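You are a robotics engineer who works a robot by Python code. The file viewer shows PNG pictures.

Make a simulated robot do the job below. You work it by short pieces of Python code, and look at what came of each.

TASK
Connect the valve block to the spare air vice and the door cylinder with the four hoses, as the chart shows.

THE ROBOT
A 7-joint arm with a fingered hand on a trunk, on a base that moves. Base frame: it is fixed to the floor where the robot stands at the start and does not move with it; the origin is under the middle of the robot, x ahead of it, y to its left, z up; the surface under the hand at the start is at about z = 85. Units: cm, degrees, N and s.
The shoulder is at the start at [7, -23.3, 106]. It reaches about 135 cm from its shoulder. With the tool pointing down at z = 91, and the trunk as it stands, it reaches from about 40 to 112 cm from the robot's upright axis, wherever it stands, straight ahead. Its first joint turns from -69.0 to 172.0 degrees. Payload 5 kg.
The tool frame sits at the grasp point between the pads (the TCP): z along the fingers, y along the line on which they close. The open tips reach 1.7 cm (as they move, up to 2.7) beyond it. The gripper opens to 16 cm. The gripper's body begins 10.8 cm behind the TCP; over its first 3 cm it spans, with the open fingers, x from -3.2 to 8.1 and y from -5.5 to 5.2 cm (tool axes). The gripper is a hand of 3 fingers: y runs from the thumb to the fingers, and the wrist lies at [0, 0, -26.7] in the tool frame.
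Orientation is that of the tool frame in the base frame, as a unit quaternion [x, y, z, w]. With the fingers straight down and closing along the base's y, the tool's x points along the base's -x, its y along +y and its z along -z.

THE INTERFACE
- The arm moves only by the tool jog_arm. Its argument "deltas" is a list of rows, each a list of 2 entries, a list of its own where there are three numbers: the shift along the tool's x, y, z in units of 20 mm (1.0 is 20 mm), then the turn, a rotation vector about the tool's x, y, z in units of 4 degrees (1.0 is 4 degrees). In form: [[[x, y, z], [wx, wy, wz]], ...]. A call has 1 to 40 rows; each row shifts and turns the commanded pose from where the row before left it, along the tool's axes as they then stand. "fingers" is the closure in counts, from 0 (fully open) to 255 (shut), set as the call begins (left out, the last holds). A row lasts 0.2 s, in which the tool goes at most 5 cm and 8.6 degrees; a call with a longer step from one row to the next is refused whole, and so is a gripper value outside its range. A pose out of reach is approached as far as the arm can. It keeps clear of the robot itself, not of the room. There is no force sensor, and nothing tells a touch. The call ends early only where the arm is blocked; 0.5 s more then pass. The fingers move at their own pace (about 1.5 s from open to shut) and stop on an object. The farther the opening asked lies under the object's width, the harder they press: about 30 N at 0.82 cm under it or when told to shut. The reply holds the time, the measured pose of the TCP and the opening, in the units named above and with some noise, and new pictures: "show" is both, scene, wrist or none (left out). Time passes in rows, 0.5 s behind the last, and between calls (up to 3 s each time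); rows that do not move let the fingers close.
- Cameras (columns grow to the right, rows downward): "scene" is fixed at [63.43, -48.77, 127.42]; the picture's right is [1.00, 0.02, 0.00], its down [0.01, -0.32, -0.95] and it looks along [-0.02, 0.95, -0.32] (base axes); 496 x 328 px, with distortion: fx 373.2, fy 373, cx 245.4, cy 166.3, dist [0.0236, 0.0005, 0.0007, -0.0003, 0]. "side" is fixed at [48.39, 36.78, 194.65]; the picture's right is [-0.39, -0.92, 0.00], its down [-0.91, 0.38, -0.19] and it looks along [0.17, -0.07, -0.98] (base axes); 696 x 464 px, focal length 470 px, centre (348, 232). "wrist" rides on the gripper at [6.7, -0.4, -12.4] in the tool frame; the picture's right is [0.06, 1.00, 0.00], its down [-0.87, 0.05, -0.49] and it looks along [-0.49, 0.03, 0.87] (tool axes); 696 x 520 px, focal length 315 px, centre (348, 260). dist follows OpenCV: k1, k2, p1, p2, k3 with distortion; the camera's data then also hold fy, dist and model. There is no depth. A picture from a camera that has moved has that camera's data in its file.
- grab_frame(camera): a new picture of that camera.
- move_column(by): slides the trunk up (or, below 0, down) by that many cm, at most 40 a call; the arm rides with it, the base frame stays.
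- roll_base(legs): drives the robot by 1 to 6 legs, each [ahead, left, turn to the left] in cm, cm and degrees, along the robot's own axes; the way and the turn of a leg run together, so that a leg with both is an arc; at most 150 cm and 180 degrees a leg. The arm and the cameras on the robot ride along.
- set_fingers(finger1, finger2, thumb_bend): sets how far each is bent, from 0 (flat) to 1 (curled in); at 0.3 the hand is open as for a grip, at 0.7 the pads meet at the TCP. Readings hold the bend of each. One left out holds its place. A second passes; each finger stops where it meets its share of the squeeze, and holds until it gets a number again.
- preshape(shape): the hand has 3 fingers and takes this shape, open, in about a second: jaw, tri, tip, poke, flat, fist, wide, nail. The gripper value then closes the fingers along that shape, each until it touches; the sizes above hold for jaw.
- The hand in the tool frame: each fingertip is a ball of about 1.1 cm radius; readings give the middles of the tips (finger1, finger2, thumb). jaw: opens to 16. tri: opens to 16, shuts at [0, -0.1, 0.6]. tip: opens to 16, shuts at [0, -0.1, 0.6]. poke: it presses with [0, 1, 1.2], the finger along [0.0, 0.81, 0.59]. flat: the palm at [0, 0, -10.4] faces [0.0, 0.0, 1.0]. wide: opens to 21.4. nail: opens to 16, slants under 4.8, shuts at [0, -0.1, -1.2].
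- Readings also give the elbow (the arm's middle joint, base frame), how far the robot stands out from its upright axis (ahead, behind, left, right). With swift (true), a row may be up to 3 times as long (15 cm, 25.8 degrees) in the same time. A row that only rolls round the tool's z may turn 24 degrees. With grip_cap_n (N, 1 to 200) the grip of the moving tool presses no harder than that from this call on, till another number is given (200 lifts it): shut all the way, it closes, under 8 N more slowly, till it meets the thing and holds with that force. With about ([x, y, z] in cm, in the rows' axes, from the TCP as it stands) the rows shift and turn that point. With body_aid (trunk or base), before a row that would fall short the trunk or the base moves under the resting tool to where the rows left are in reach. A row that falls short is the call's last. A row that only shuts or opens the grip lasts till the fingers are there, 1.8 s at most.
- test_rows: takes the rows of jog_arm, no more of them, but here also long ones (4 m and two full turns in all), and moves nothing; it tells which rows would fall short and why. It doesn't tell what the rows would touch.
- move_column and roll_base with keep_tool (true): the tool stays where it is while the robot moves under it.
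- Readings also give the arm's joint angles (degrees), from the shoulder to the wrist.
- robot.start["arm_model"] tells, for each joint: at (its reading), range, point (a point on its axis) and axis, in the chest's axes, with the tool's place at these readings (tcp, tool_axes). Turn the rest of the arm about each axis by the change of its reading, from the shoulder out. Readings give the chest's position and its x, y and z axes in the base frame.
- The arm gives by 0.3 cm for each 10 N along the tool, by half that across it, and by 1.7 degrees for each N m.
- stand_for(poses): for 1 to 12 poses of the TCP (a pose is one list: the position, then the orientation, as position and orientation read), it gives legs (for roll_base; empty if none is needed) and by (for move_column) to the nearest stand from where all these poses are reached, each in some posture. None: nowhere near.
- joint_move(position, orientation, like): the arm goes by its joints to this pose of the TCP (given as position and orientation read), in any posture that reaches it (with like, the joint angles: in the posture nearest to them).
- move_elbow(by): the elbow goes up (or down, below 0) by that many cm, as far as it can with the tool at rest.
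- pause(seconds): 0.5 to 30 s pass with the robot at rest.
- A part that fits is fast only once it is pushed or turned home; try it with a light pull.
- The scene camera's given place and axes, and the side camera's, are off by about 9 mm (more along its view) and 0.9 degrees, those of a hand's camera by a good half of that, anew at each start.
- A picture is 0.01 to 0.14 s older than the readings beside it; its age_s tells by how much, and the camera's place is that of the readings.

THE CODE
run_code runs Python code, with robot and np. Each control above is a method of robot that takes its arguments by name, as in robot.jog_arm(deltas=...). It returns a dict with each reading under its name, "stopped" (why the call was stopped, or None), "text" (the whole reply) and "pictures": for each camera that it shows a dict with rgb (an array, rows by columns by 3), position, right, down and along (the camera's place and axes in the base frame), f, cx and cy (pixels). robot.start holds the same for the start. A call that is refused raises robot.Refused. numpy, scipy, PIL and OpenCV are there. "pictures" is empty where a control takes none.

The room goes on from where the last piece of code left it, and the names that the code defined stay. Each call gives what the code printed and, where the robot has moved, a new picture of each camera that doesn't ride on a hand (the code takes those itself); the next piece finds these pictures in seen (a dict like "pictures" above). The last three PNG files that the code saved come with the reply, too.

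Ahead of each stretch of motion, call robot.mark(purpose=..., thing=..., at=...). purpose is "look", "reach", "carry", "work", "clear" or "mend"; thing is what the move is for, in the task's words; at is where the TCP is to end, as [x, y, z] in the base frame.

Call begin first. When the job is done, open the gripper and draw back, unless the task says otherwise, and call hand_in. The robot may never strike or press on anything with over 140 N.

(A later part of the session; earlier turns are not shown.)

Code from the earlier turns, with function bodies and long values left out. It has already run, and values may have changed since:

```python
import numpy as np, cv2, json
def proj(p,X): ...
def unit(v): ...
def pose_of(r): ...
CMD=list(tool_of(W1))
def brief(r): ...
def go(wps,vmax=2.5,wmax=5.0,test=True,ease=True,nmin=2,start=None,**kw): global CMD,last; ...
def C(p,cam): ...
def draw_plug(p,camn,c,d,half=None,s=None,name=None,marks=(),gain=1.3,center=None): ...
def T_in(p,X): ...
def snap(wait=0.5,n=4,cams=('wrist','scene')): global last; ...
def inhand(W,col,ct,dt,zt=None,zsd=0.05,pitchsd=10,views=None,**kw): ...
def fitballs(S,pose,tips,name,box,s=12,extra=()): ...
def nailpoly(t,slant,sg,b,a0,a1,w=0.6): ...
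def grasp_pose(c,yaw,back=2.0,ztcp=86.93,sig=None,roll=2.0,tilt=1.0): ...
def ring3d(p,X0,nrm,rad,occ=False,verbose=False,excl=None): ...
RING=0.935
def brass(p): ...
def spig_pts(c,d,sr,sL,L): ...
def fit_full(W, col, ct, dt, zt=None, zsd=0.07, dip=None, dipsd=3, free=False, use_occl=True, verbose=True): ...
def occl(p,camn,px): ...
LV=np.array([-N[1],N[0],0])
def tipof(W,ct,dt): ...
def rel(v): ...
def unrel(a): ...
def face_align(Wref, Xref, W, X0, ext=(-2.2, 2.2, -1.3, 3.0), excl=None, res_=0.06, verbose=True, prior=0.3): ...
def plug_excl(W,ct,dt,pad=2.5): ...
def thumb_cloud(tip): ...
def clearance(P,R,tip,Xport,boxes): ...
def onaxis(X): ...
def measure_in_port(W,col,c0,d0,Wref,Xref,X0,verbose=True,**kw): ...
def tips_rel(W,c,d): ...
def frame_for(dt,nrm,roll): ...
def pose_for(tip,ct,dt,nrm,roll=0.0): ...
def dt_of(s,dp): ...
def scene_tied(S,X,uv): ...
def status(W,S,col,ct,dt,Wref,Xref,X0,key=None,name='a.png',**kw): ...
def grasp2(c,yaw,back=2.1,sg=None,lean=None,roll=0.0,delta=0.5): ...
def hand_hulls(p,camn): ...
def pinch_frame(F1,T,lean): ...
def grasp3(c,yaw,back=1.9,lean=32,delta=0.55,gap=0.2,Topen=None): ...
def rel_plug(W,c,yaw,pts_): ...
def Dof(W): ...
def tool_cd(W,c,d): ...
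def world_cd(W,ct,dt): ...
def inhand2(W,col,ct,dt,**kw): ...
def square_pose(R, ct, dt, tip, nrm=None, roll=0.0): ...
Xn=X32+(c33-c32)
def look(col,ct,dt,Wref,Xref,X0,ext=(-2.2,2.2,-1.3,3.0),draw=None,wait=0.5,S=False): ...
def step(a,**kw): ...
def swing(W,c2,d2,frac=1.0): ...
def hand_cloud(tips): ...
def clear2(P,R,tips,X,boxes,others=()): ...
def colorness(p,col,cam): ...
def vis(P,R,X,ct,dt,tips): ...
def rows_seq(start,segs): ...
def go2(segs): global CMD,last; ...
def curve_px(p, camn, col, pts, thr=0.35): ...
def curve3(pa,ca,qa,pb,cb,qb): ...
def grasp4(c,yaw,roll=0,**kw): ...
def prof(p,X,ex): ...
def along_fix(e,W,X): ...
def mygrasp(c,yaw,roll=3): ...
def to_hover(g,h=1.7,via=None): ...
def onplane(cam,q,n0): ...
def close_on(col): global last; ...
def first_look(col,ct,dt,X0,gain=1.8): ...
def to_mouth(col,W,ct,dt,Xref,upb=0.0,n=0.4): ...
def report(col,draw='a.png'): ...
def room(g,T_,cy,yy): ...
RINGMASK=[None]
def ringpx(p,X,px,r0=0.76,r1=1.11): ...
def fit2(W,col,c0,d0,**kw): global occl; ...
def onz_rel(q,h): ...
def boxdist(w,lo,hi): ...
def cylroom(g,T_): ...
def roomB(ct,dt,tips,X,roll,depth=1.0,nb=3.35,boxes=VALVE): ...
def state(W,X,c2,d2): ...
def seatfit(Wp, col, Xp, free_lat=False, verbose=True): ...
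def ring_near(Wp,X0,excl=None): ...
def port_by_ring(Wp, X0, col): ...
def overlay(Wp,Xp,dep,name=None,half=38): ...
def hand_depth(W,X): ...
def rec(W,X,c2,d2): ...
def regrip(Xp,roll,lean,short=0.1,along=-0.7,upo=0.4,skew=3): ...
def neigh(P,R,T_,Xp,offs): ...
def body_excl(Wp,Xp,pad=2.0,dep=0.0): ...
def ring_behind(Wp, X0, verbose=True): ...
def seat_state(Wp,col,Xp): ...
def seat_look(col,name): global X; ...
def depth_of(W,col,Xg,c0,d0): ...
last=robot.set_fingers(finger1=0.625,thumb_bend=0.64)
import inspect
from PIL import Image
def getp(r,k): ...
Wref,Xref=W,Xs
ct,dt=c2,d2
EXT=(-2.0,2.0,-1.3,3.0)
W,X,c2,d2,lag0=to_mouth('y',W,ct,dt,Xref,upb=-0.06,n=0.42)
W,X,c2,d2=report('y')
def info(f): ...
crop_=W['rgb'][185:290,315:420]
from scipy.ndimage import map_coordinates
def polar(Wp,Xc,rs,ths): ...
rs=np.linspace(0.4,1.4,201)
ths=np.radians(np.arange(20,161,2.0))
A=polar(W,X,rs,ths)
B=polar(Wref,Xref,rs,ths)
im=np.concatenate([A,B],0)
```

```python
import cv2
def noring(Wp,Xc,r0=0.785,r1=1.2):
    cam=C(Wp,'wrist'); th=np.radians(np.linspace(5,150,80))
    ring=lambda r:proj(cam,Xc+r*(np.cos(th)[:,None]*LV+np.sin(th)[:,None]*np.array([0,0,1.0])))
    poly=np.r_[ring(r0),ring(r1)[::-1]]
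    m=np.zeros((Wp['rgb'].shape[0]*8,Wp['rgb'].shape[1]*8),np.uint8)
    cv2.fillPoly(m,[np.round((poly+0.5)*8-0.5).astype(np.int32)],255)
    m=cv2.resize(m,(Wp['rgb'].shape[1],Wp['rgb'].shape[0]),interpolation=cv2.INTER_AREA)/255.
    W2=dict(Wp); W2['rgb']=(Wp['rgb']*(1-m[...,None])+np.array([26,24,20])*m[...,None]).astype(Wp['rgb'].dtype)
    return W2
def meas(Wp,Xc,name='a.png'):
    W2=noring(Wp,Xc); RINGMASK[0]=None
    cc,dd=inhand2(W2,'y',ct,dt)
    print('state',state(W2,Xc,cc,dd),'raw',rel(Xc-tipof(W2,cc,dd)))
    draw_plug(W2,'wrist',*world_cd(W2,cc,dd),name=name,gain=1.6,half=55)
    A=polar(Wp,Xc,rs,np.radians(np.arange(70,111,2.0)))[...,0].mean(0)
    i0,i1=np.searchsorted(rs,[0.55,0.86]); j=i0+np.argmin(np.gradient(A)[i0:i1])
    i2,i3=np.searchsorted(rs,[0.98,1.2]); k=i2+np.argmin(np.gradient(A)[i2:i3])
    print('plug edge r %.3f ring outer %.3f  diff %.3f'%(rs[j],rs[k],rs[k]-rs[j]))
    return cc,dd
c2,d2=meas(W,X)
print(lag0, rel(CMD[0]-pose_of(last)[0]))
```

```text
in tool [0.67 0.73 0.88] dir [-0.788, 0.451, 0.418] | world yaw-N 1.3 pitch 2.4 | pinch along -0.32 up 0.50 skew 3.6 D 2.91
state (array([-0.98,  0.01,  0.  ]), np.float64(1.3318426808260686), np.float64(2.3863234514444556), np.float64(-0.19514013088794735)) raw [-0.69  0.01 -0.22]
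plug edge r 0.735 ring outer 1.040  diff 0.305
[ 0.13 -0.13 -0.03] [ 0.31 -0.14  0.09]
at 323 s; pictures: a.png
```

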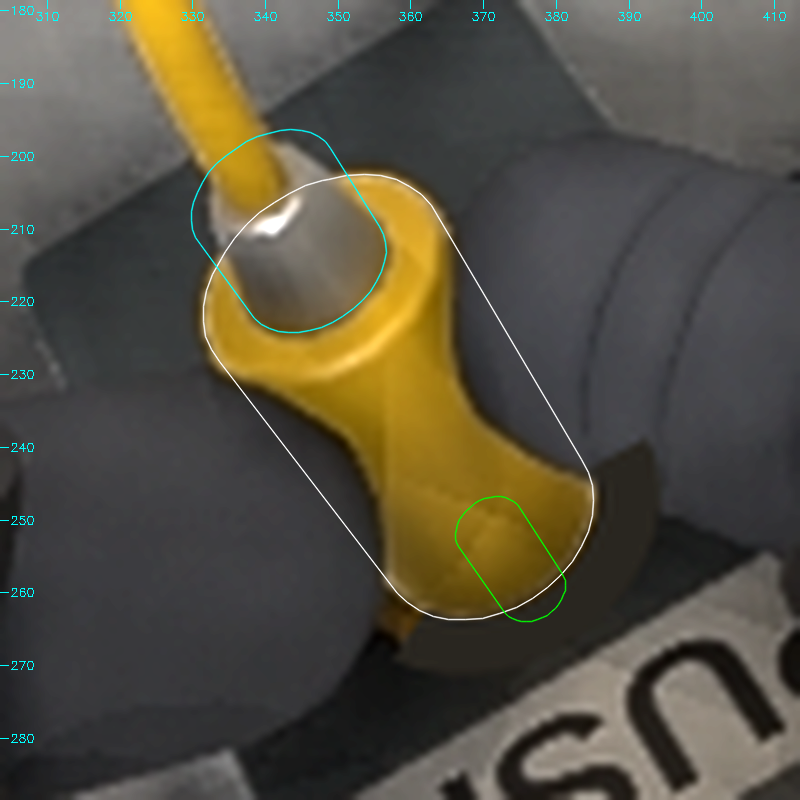

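```python
step([0.25,0.04,0.09],vmax=0.12)
W=snap(0.5,6,('wrist',))[0]
Xn=face_align(W,Wref,Xref,X,ext=EXT,excl=body_excl(X) if False else plug_excl(W,c2,d2,pad=4),verbose=False)
print(Xn)
X=Xn if not isinstance(Xn,tuple) else Xn[0]
c2,d2=meas(W,X)
print('lag',rel(CMD[0]-pose_of(last)[0])-lag0)
```

```text
t 323.6 pos [83.59, 21.2, 90.8] w 1.46 bend [0.66, 1.0, 0.74] tips [[1.47, 1.8, 0.63], [-1.51, -2.49, -5.24], [-0.03, -0.57, -0.02]] q [97.8, 54.3, -116.7, 108.8, -42.8, -14.1, 73.0] stopped None
   err [-0.64 -0.05 -0.26] [-0.46  0.58  0.53]
Traceback (most recent call last):
  File "code198", line 3, in <module>
    Xn=face_align(W,Wref,Xref,X,ext=EXT,excl=body_excl(X) if False else plug_excl(W,c2,d2,pad=4),verbose=False)
  File "code40", line 17, in face_align
    t0,q0=tex(Wref,Xref);m0=mask(Wref,q0,Wref.get('excl'));X=np.array(X0,float)
          ~~~^^^^^^^^^^^
  File "code40", line 11, in tex
    q=proj(C(p,'wrist'),X+off);im=p['rgb'].astype(float)
                        ~^~~~
TypeError: unsupported operand type(s) for +: 'dict' and 'float'
at 324 s; pictures: scene, side
```

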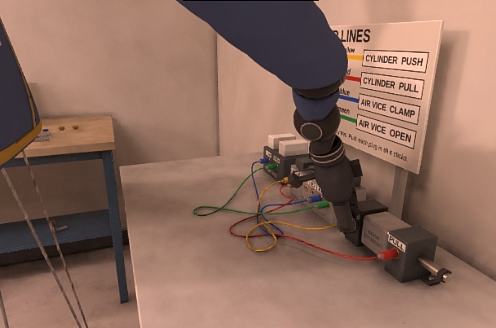

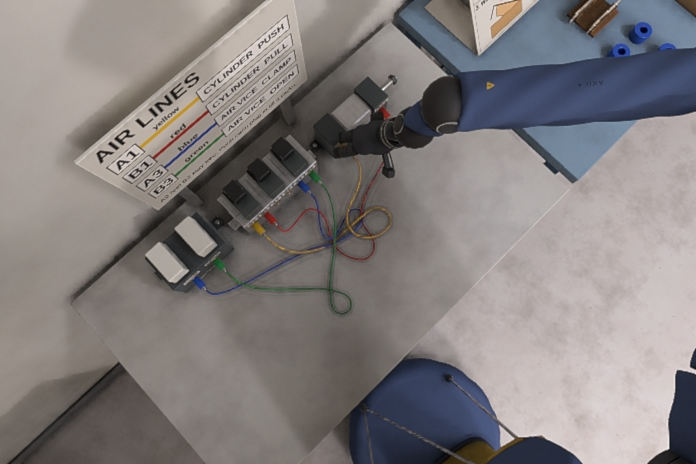

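```python
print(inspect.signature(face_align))
def locate(Wp,Xg):
    Xn=face_align(Wref,Xref,Wp,Xg,ext=EXT,excl=plug_excl(Wp,c2,d2,pad=4),verbose=False)
    return Xn if not isinstance(Xn,tuple) else Xn[0]
X=locate(W,X); print(X)
c2,d2=meas(W,X)
print('lag',rel(CMD[0]-pose_of(last)[0])-lag0)
```

```text
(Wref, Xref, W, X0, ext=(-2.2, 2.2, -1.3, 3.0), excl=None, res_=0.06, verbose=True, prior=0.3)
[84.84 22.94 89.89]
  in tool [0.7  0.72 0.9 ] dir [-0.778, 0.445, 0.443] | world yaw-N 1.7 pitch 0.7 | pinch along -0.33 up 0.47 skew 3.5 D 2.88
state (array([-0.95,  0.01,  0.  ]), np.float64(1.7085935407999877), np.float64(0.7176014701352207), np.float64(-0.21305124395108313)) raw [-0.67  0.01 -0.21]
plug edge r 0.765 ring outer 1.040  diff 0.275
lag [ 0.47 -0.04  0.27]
at 324 s; pictures: a.png
```

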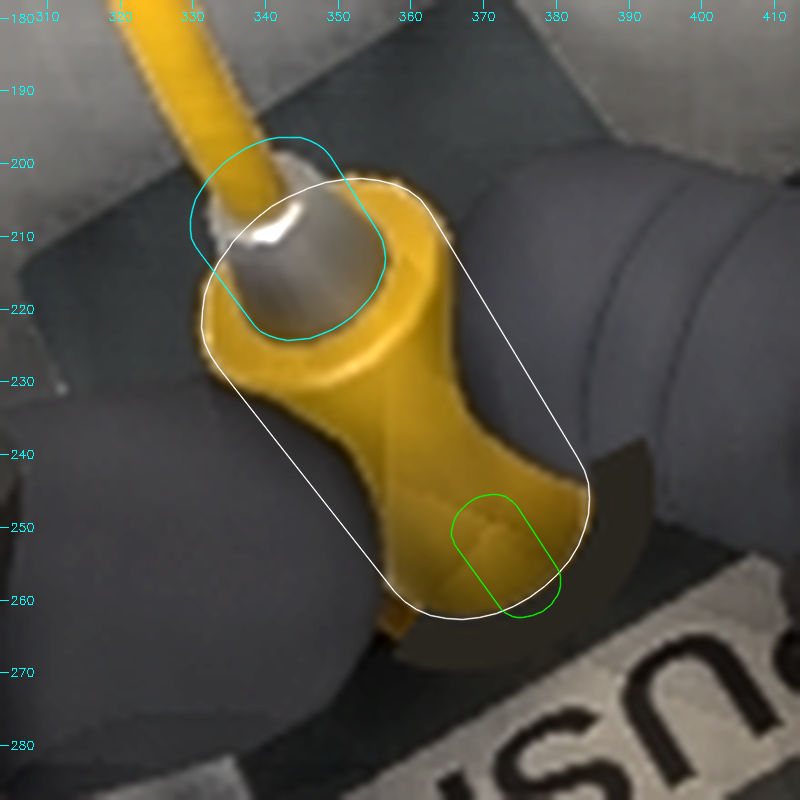

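```python
step([-0.74,-0.02,-0.06],vmax=0.2)
W=snap(0.5,6,('wrist',))[0]
X=locate(W,X); print(X)
c2,d2=meas(W,X)
print('lag',rel(CMD[0]-pose_of(last)[0])-lag0)
Image.fromarray(np.clip(W['rgb'][185:290,315:420]*1.4,0,255).astype(np.uint8)).resize((840,840),Image.BICUBIC).save('b.png')
```

```text
t 325.5 pos [83.48, 21.13, 90.79] w 1.47 bend [0.66, 1.0, 0.74] tips [[1.51, 1.9, 0.69], [-1.51, -2.49, -5.24], [-0.03, -0.57, -0.02]] q [98.4, 54.5, -117.6, 109.5, -42.0, -14.8, 73.5] stopped None
   err [-0.06  0.16 -0.21] [-0.22  0.14  0.25]
[84.75 22.87 89.93]
  in tool [0.64 0.78 0.94] dir [-0.784, 0.436, 0.442] | world yaw-N 0.7 pitch 1.0 | pinch along -0.40 up 0.45 skew 3.5 D 3.00
state (array([-0.96,  0.02,  0.  ]), np.float64(0.7091046826234142), np.float64(0.994943321356077), np.float64(-0.12300113128259765)) raw [-0.73  0.02 -0.17]
plug edge r 0.765 ring outer 1.050  diff 0.285
lag [-0.13 -0.03  0.24]
at 326 s; pictures: scene, side, a.png, b.png
```

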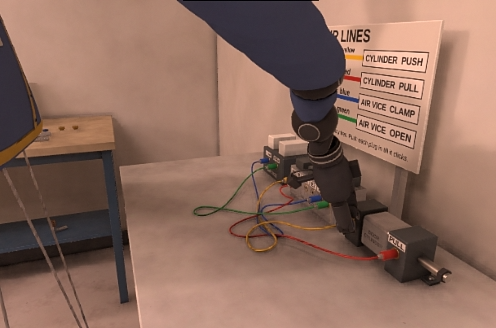

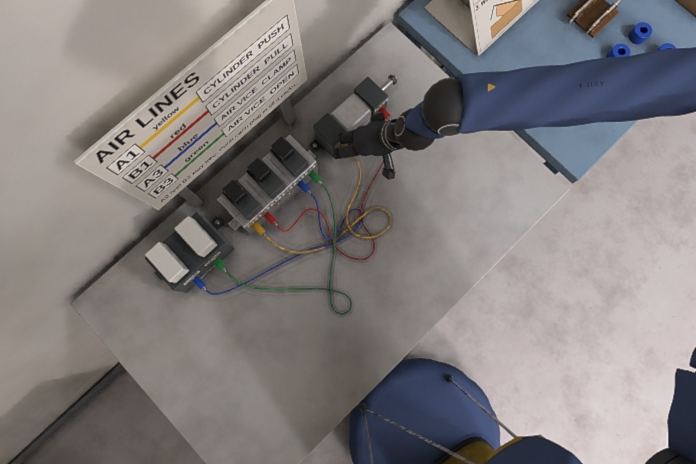

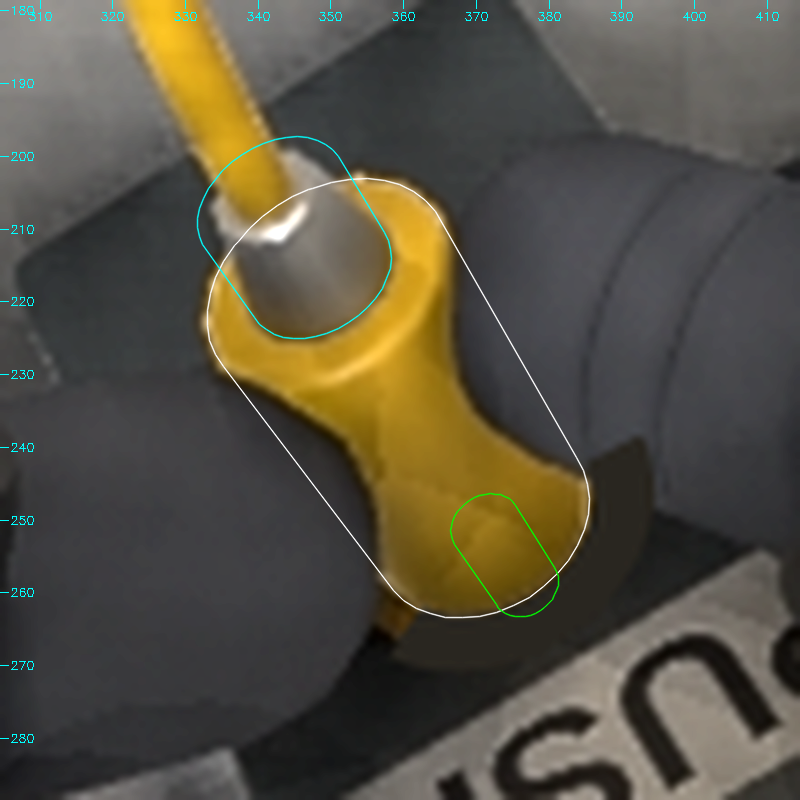

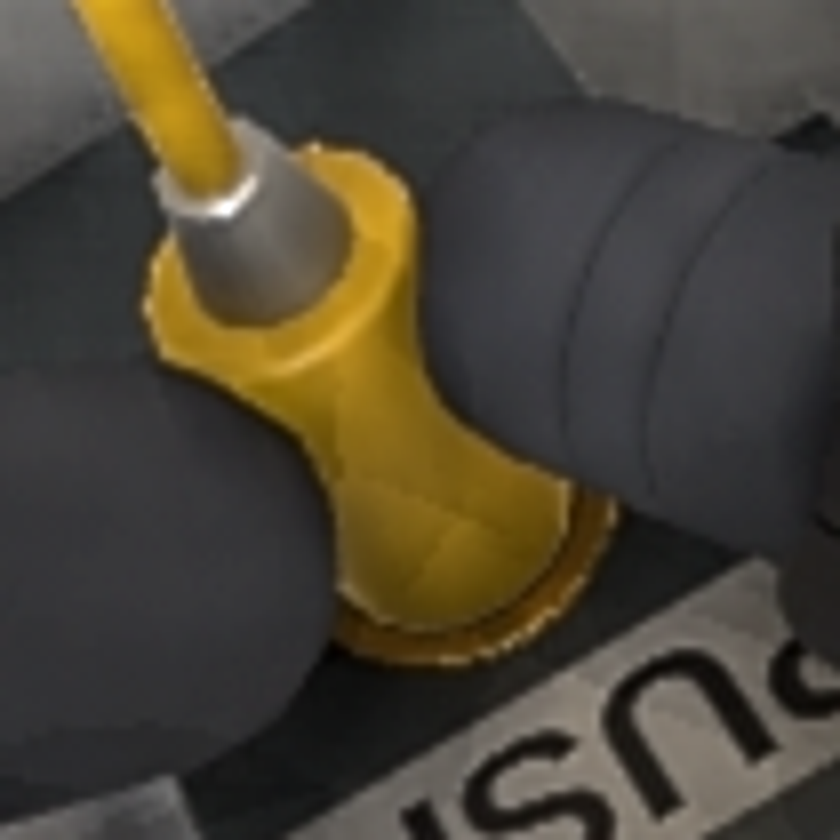

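```python
Pc,Rc=CMD[0].copy(),CMD[1]
print(np.round(Rc.as_matrix(),2))
Pend=Pc+unrel([-17,2,19])
robot.mark(purpose='clear',thing='yellow plug at CYLINDER PUSH',at=[float(v) for v in Pend])
last=robot.set_fingers(finger1=0.635,thumb_bend=0.62); brief(last)
W1=snap(0,3,('wrist',))[0] if False else robot.grab_frame(camera='wrist')['pictures']['wrist']
Image.fromarray(W1['rgb']).save('w.png')
T=np.array(last['fingertips']); print('D',np.linalg.norm(T[0]-T[2]))
```

```text
[[-0.92  0.1   0.37]
 [ 0.23  0.92  0.32]
 [-0.31  0.38 -0.87]]
t 327.1 pos [83.37, 21.08, 90.89] w 3.24 bend [0.63, 1.0, 0.63] tips [[1.54, 2.53, 0.61], [-1.5, -2.46, -5.3], [0.01, -1.88, -0.27]] q [98.3, 54.5, -117.6, 109.6, -42.1, -14.9, 73.5] stopped None
D 4.75009473589738
at 327 s; pictures: scene, side, w.png
```

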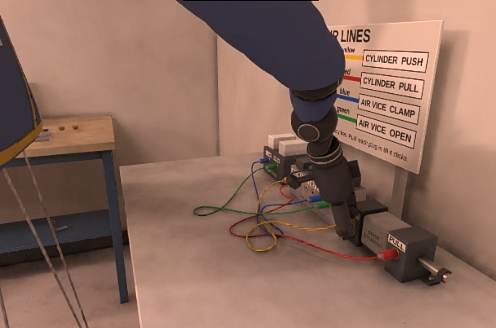

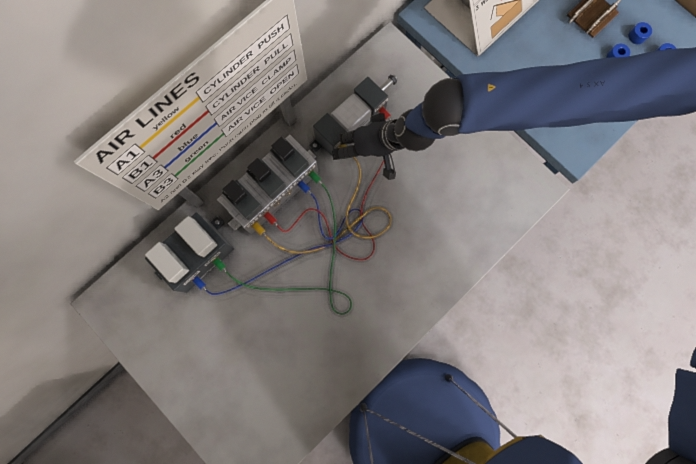

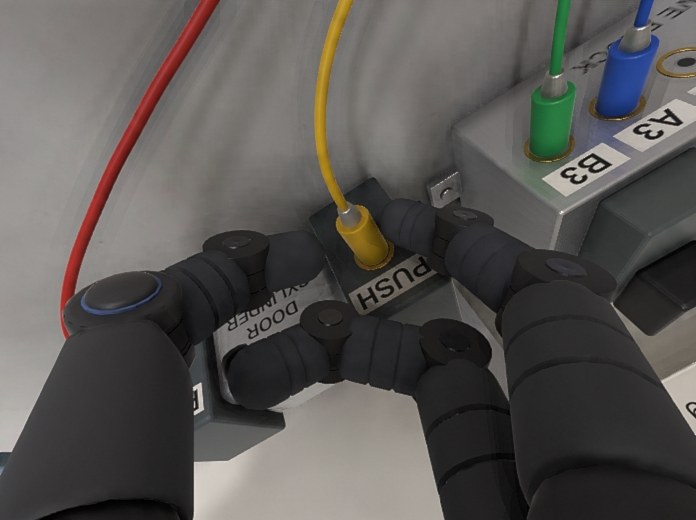

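```python
go([(Pc+unrel([-0.8,0,1.7]),Rc),(Pc+unrel([-3,0.2,5.5]),Rc),(Pc+unrel([-7.5,0.8,11]),Rc)],vmax=1.6,ease=False)
W2=robot.grab_frame(camera='wrist')['pictures']['wrist']
go([(Pend,Rc)],vmax=1.6,fingers=0)
Wf=snap(0.5,6,('wrist',))[0]
Image.fromarray(W2['rgb']).save('w2.png'); Image.fromarray(Wf['rgb']).save('w.png')
print(last['text'])
```

```text
t 329.4 pos [76.08, 19.14, 101.79] w 3.2 bend [0.63, 1.0, 0.63] tips [[1.54, 2.53, 0.61], [-1.5, -2.46, -5.3], [0.01, -1.88, -0.27]] q [107.4, 60.7, -115.3, 122.4, -52.2, -14.1, 81.4] stopped None
   err [-0.16  0.07 -0.21] [-0.09  0.15  0.16]
t 331.9 pos [67.09, 16.81, 109.9] w 15.98 bend [0.3, 0.3, 0.3] tips [[1.49, 8.9, 0.69], [-1.56, 9.05, 0.64], [-0.04, -9.22, 0.43]] q [116.1, 66.5, -112.4, 135.3, -61.9, -10.9, 90.8] stopped None
   err [ 0.16 -0.03 -0.1 ] [-0.09  0.15  0.16]
clock: 332.4
position: [67.08, 16.81, 109.9]
orientation: [0.085, 0.964, 0.182, 0.174]
width: 15.98
shape: nail
bend: [0.3, 0.3, 0.3]
fingertips: [[1.49, 8.9, 0.69], [-1.56, 9.05, 0.64], [-0.04, -9.22, 0.43]]
joint angles: [116.1, 66.5, -112.4, 135.3, -61.9, -10.8, 90.8]
elbow: [43.99, -35.61, 146.24]
trunk travel left (down, up): [-75.0, 19.0]
robot x, y, heading: [-3.6, 28.37, 14.2]
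stands out: [71.7, 28.0, 28.0, 82.8]
chest position: [-2.93, 27.71, 135.85]
chest axes: [[0.9697, 0.2443, -0.0032], [-0.2443, 0.9697, 0.0051], [0.0043, -0.0042, 1.0]]
at 332 s; pictures: scene, side, w2.png, w.png
```

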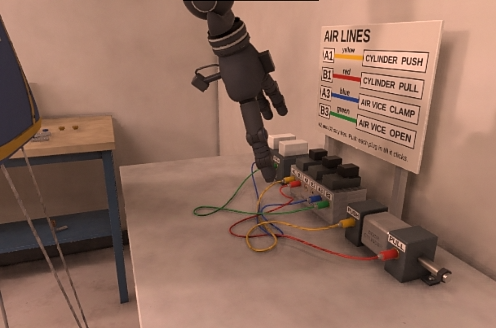

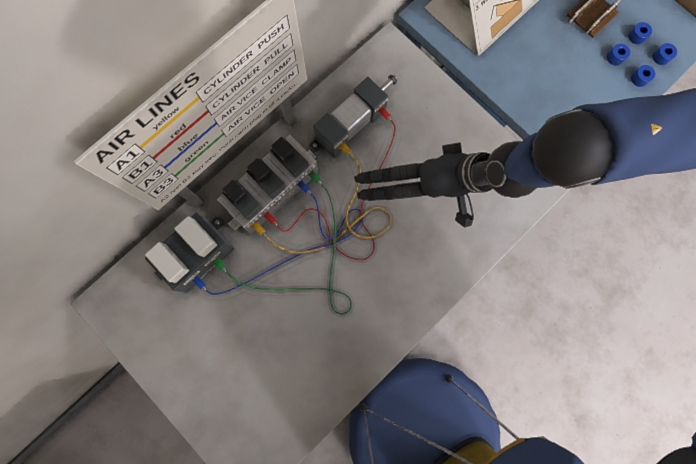

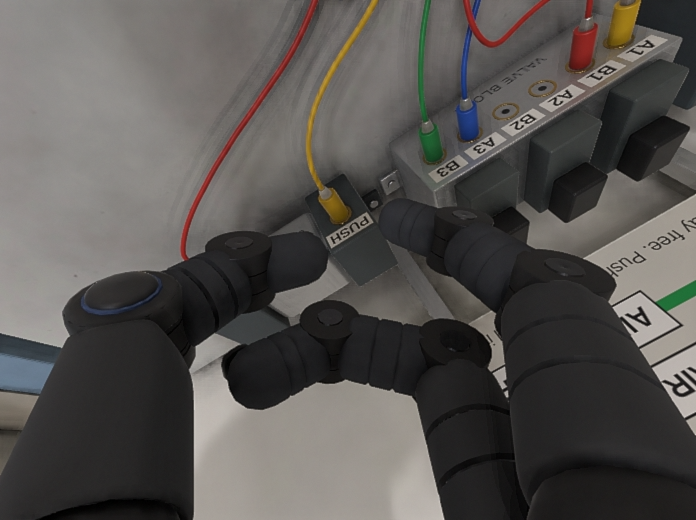

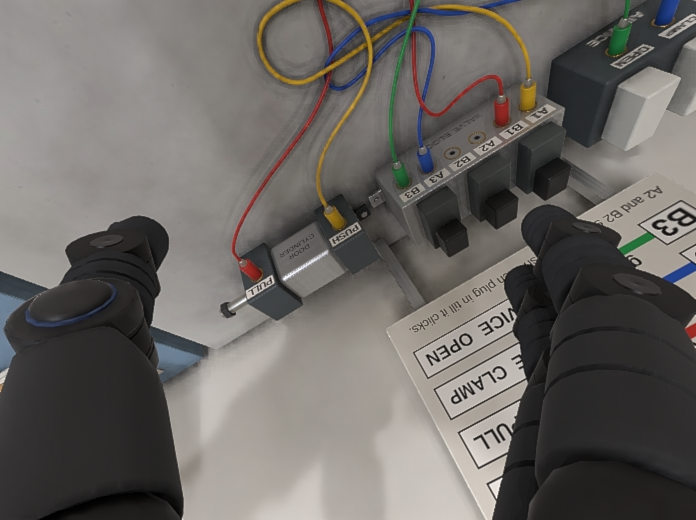

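```python
def zoom(img,u,v,h=32,s=6,g=1.3,rot=True):
    H,Wd=img.shape[:2]
    pad=np.pad(img,((h,h),(h,h),(0,0)))
    c_=pad[v:v+2*h,u:u+2*h]
    im=Image.fromarray(np.clip(c_*g,0,255).astype(np.uint8)).resize((2*h*s,2*h*s),Image.BICUBIC)
    return im.rotate(180) if rot else im
tiles=[zoom(W2['rgb'],622,25,40,5),zoom(W2['rgb'],582,50,40,5),zoom(W2['rgb'],468,124,40,5),zoom(W2['rgb'],431,145,40,5),
       zoom(Wf['rgb'],665,15,40,5),zoom(Wf['rgb'],620,42,40,5),zoom(W2['rgb'],335,210,40,5),zoom(Wf['rgb'],252,272,40,5)]
im=Image.new('RGB',(1600,800))
for i,t in enumerate(tiles): im.paste(t,((i%4)*400,(i//4)*400))
im.save('a.png')
S=np.mean([robot.grab_frame(camera='side')['pictures']['side']['rgb'] for _ in range(6)],0)
Image.fromarray(np.clip(S[60:330,130:420]*1.4,0,255).astype(np.uint8)).resize((1450,1350),Image.BICUBIC).save('b.png')
S=np.mean([robot.grab_frame(camera='scene')['pictures']['scene']['rgb'] for _ in range(6)],0)
Image.fromarray(np.clip(S[125:295,180:460]*1.3,0,255).astype(np.uint8)).resize((1680,1020),Image.BICUBIC).save('c.png')
```

```text
at 332 s; pictures: a.png, b.png, c.png
```

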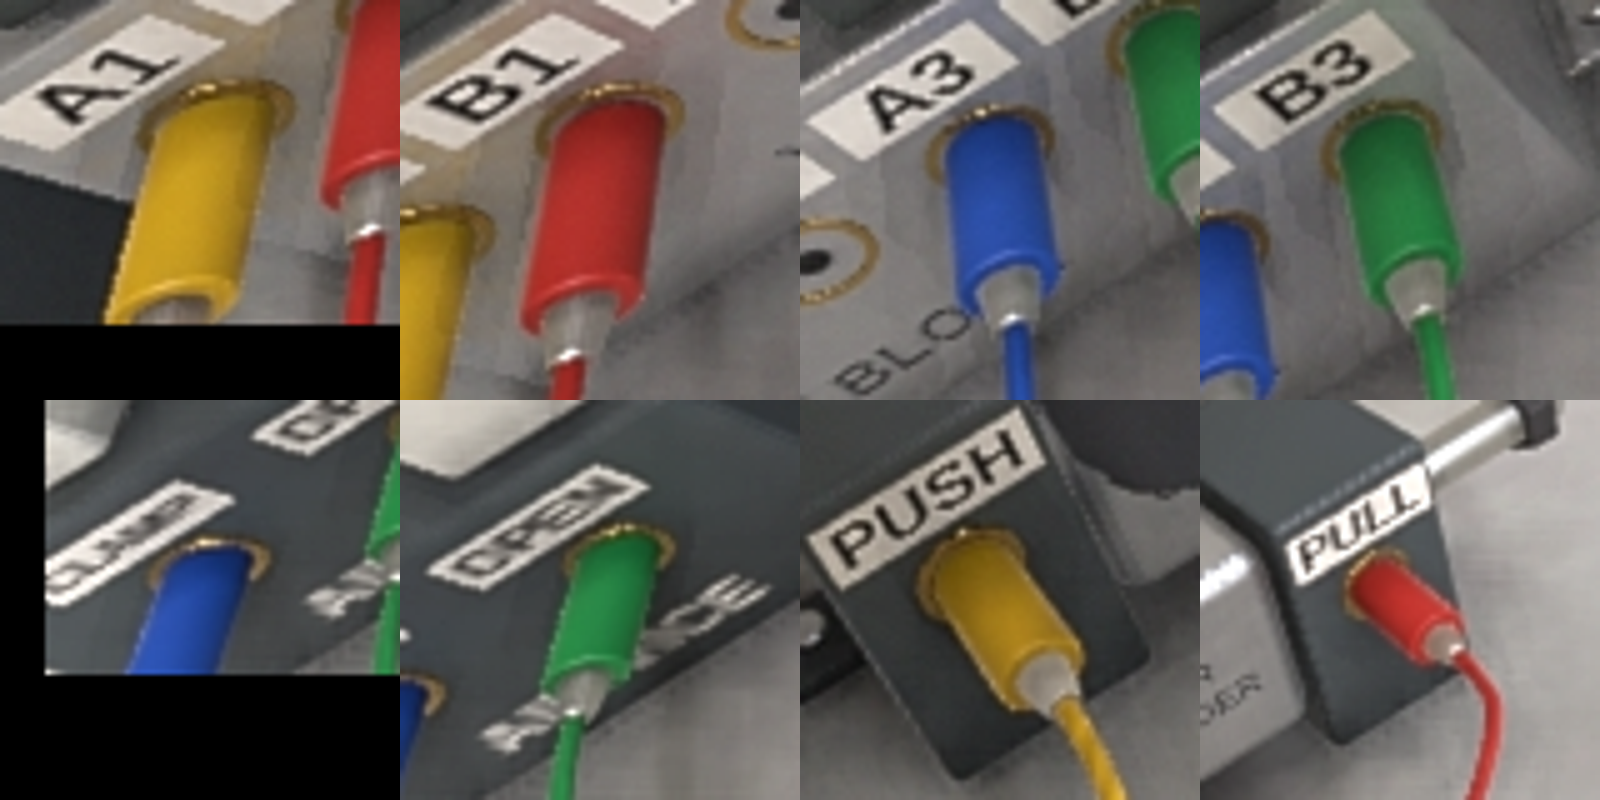

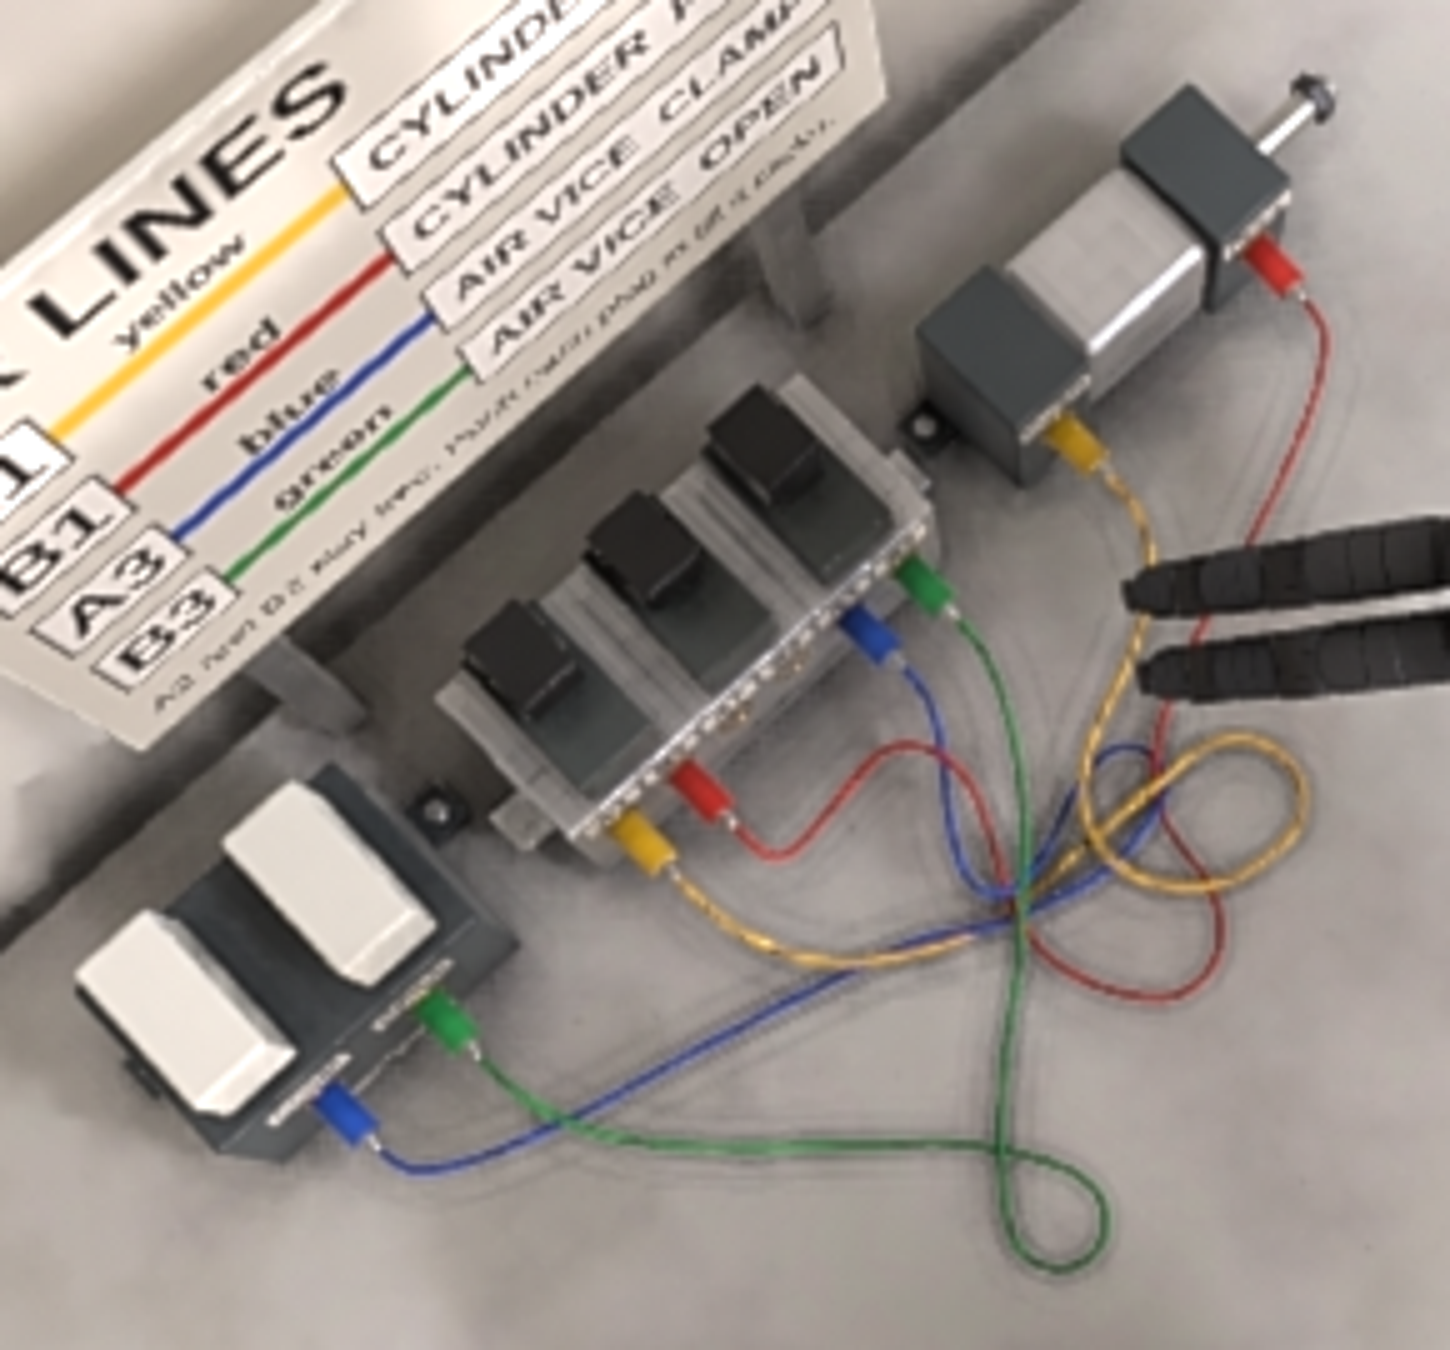

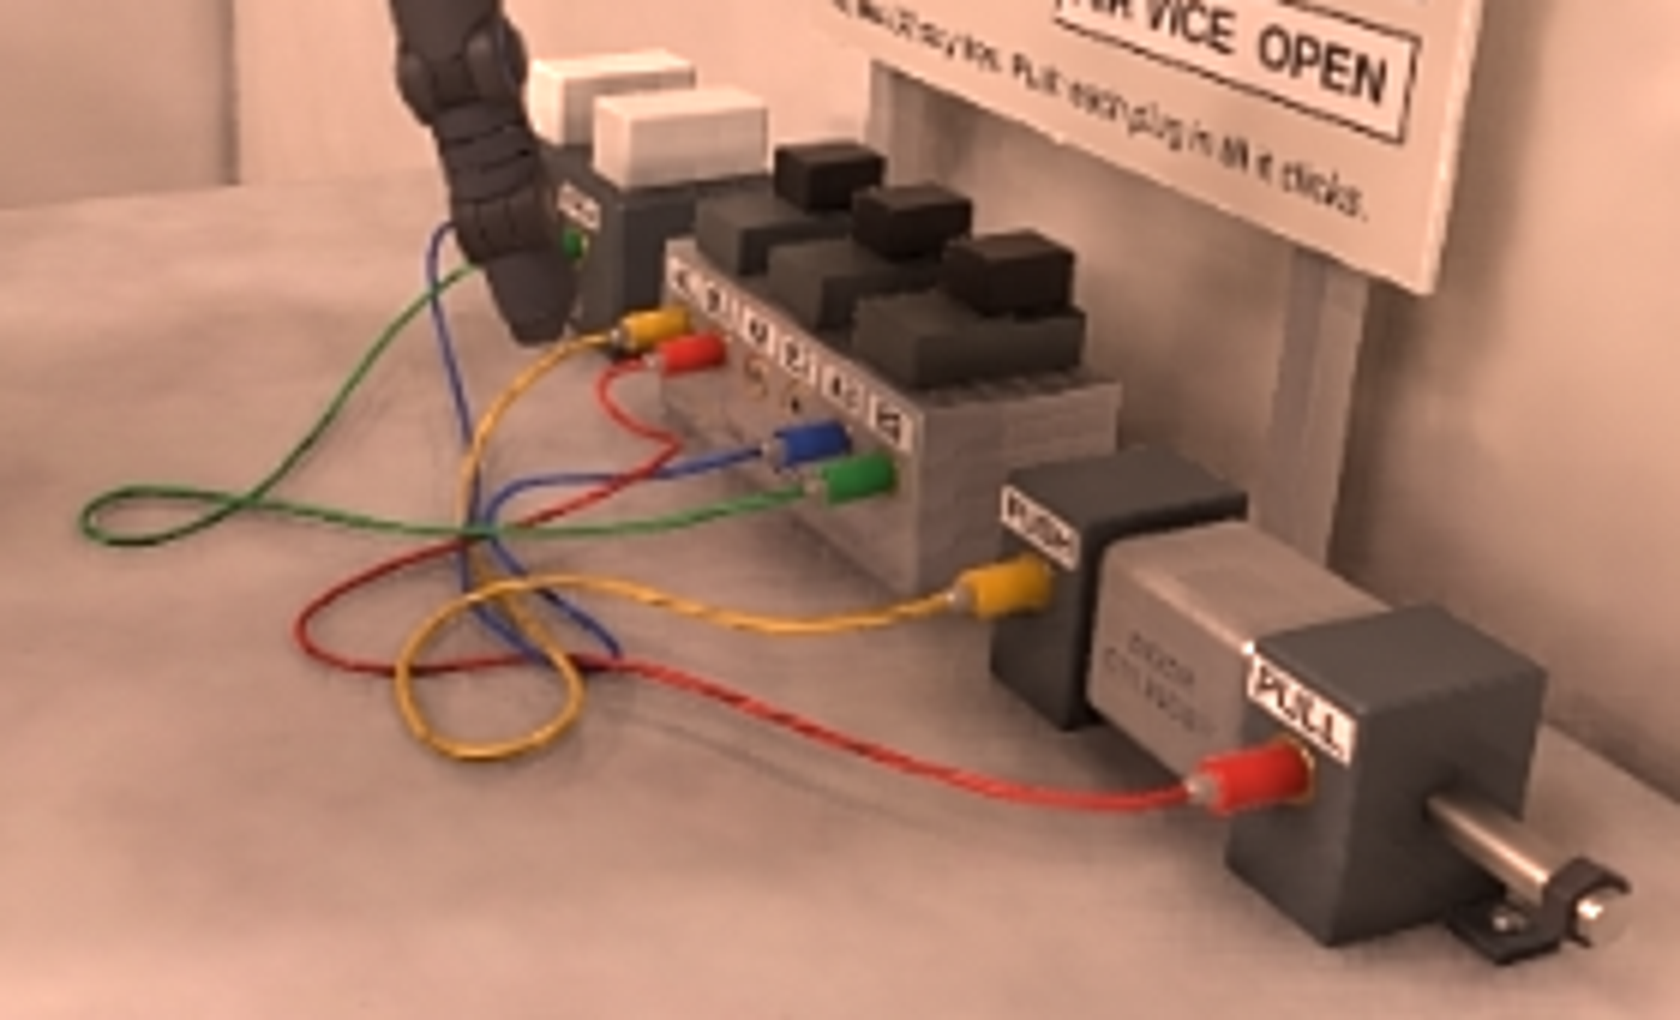

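Request:
hand_in()

```text
Handed in.
```

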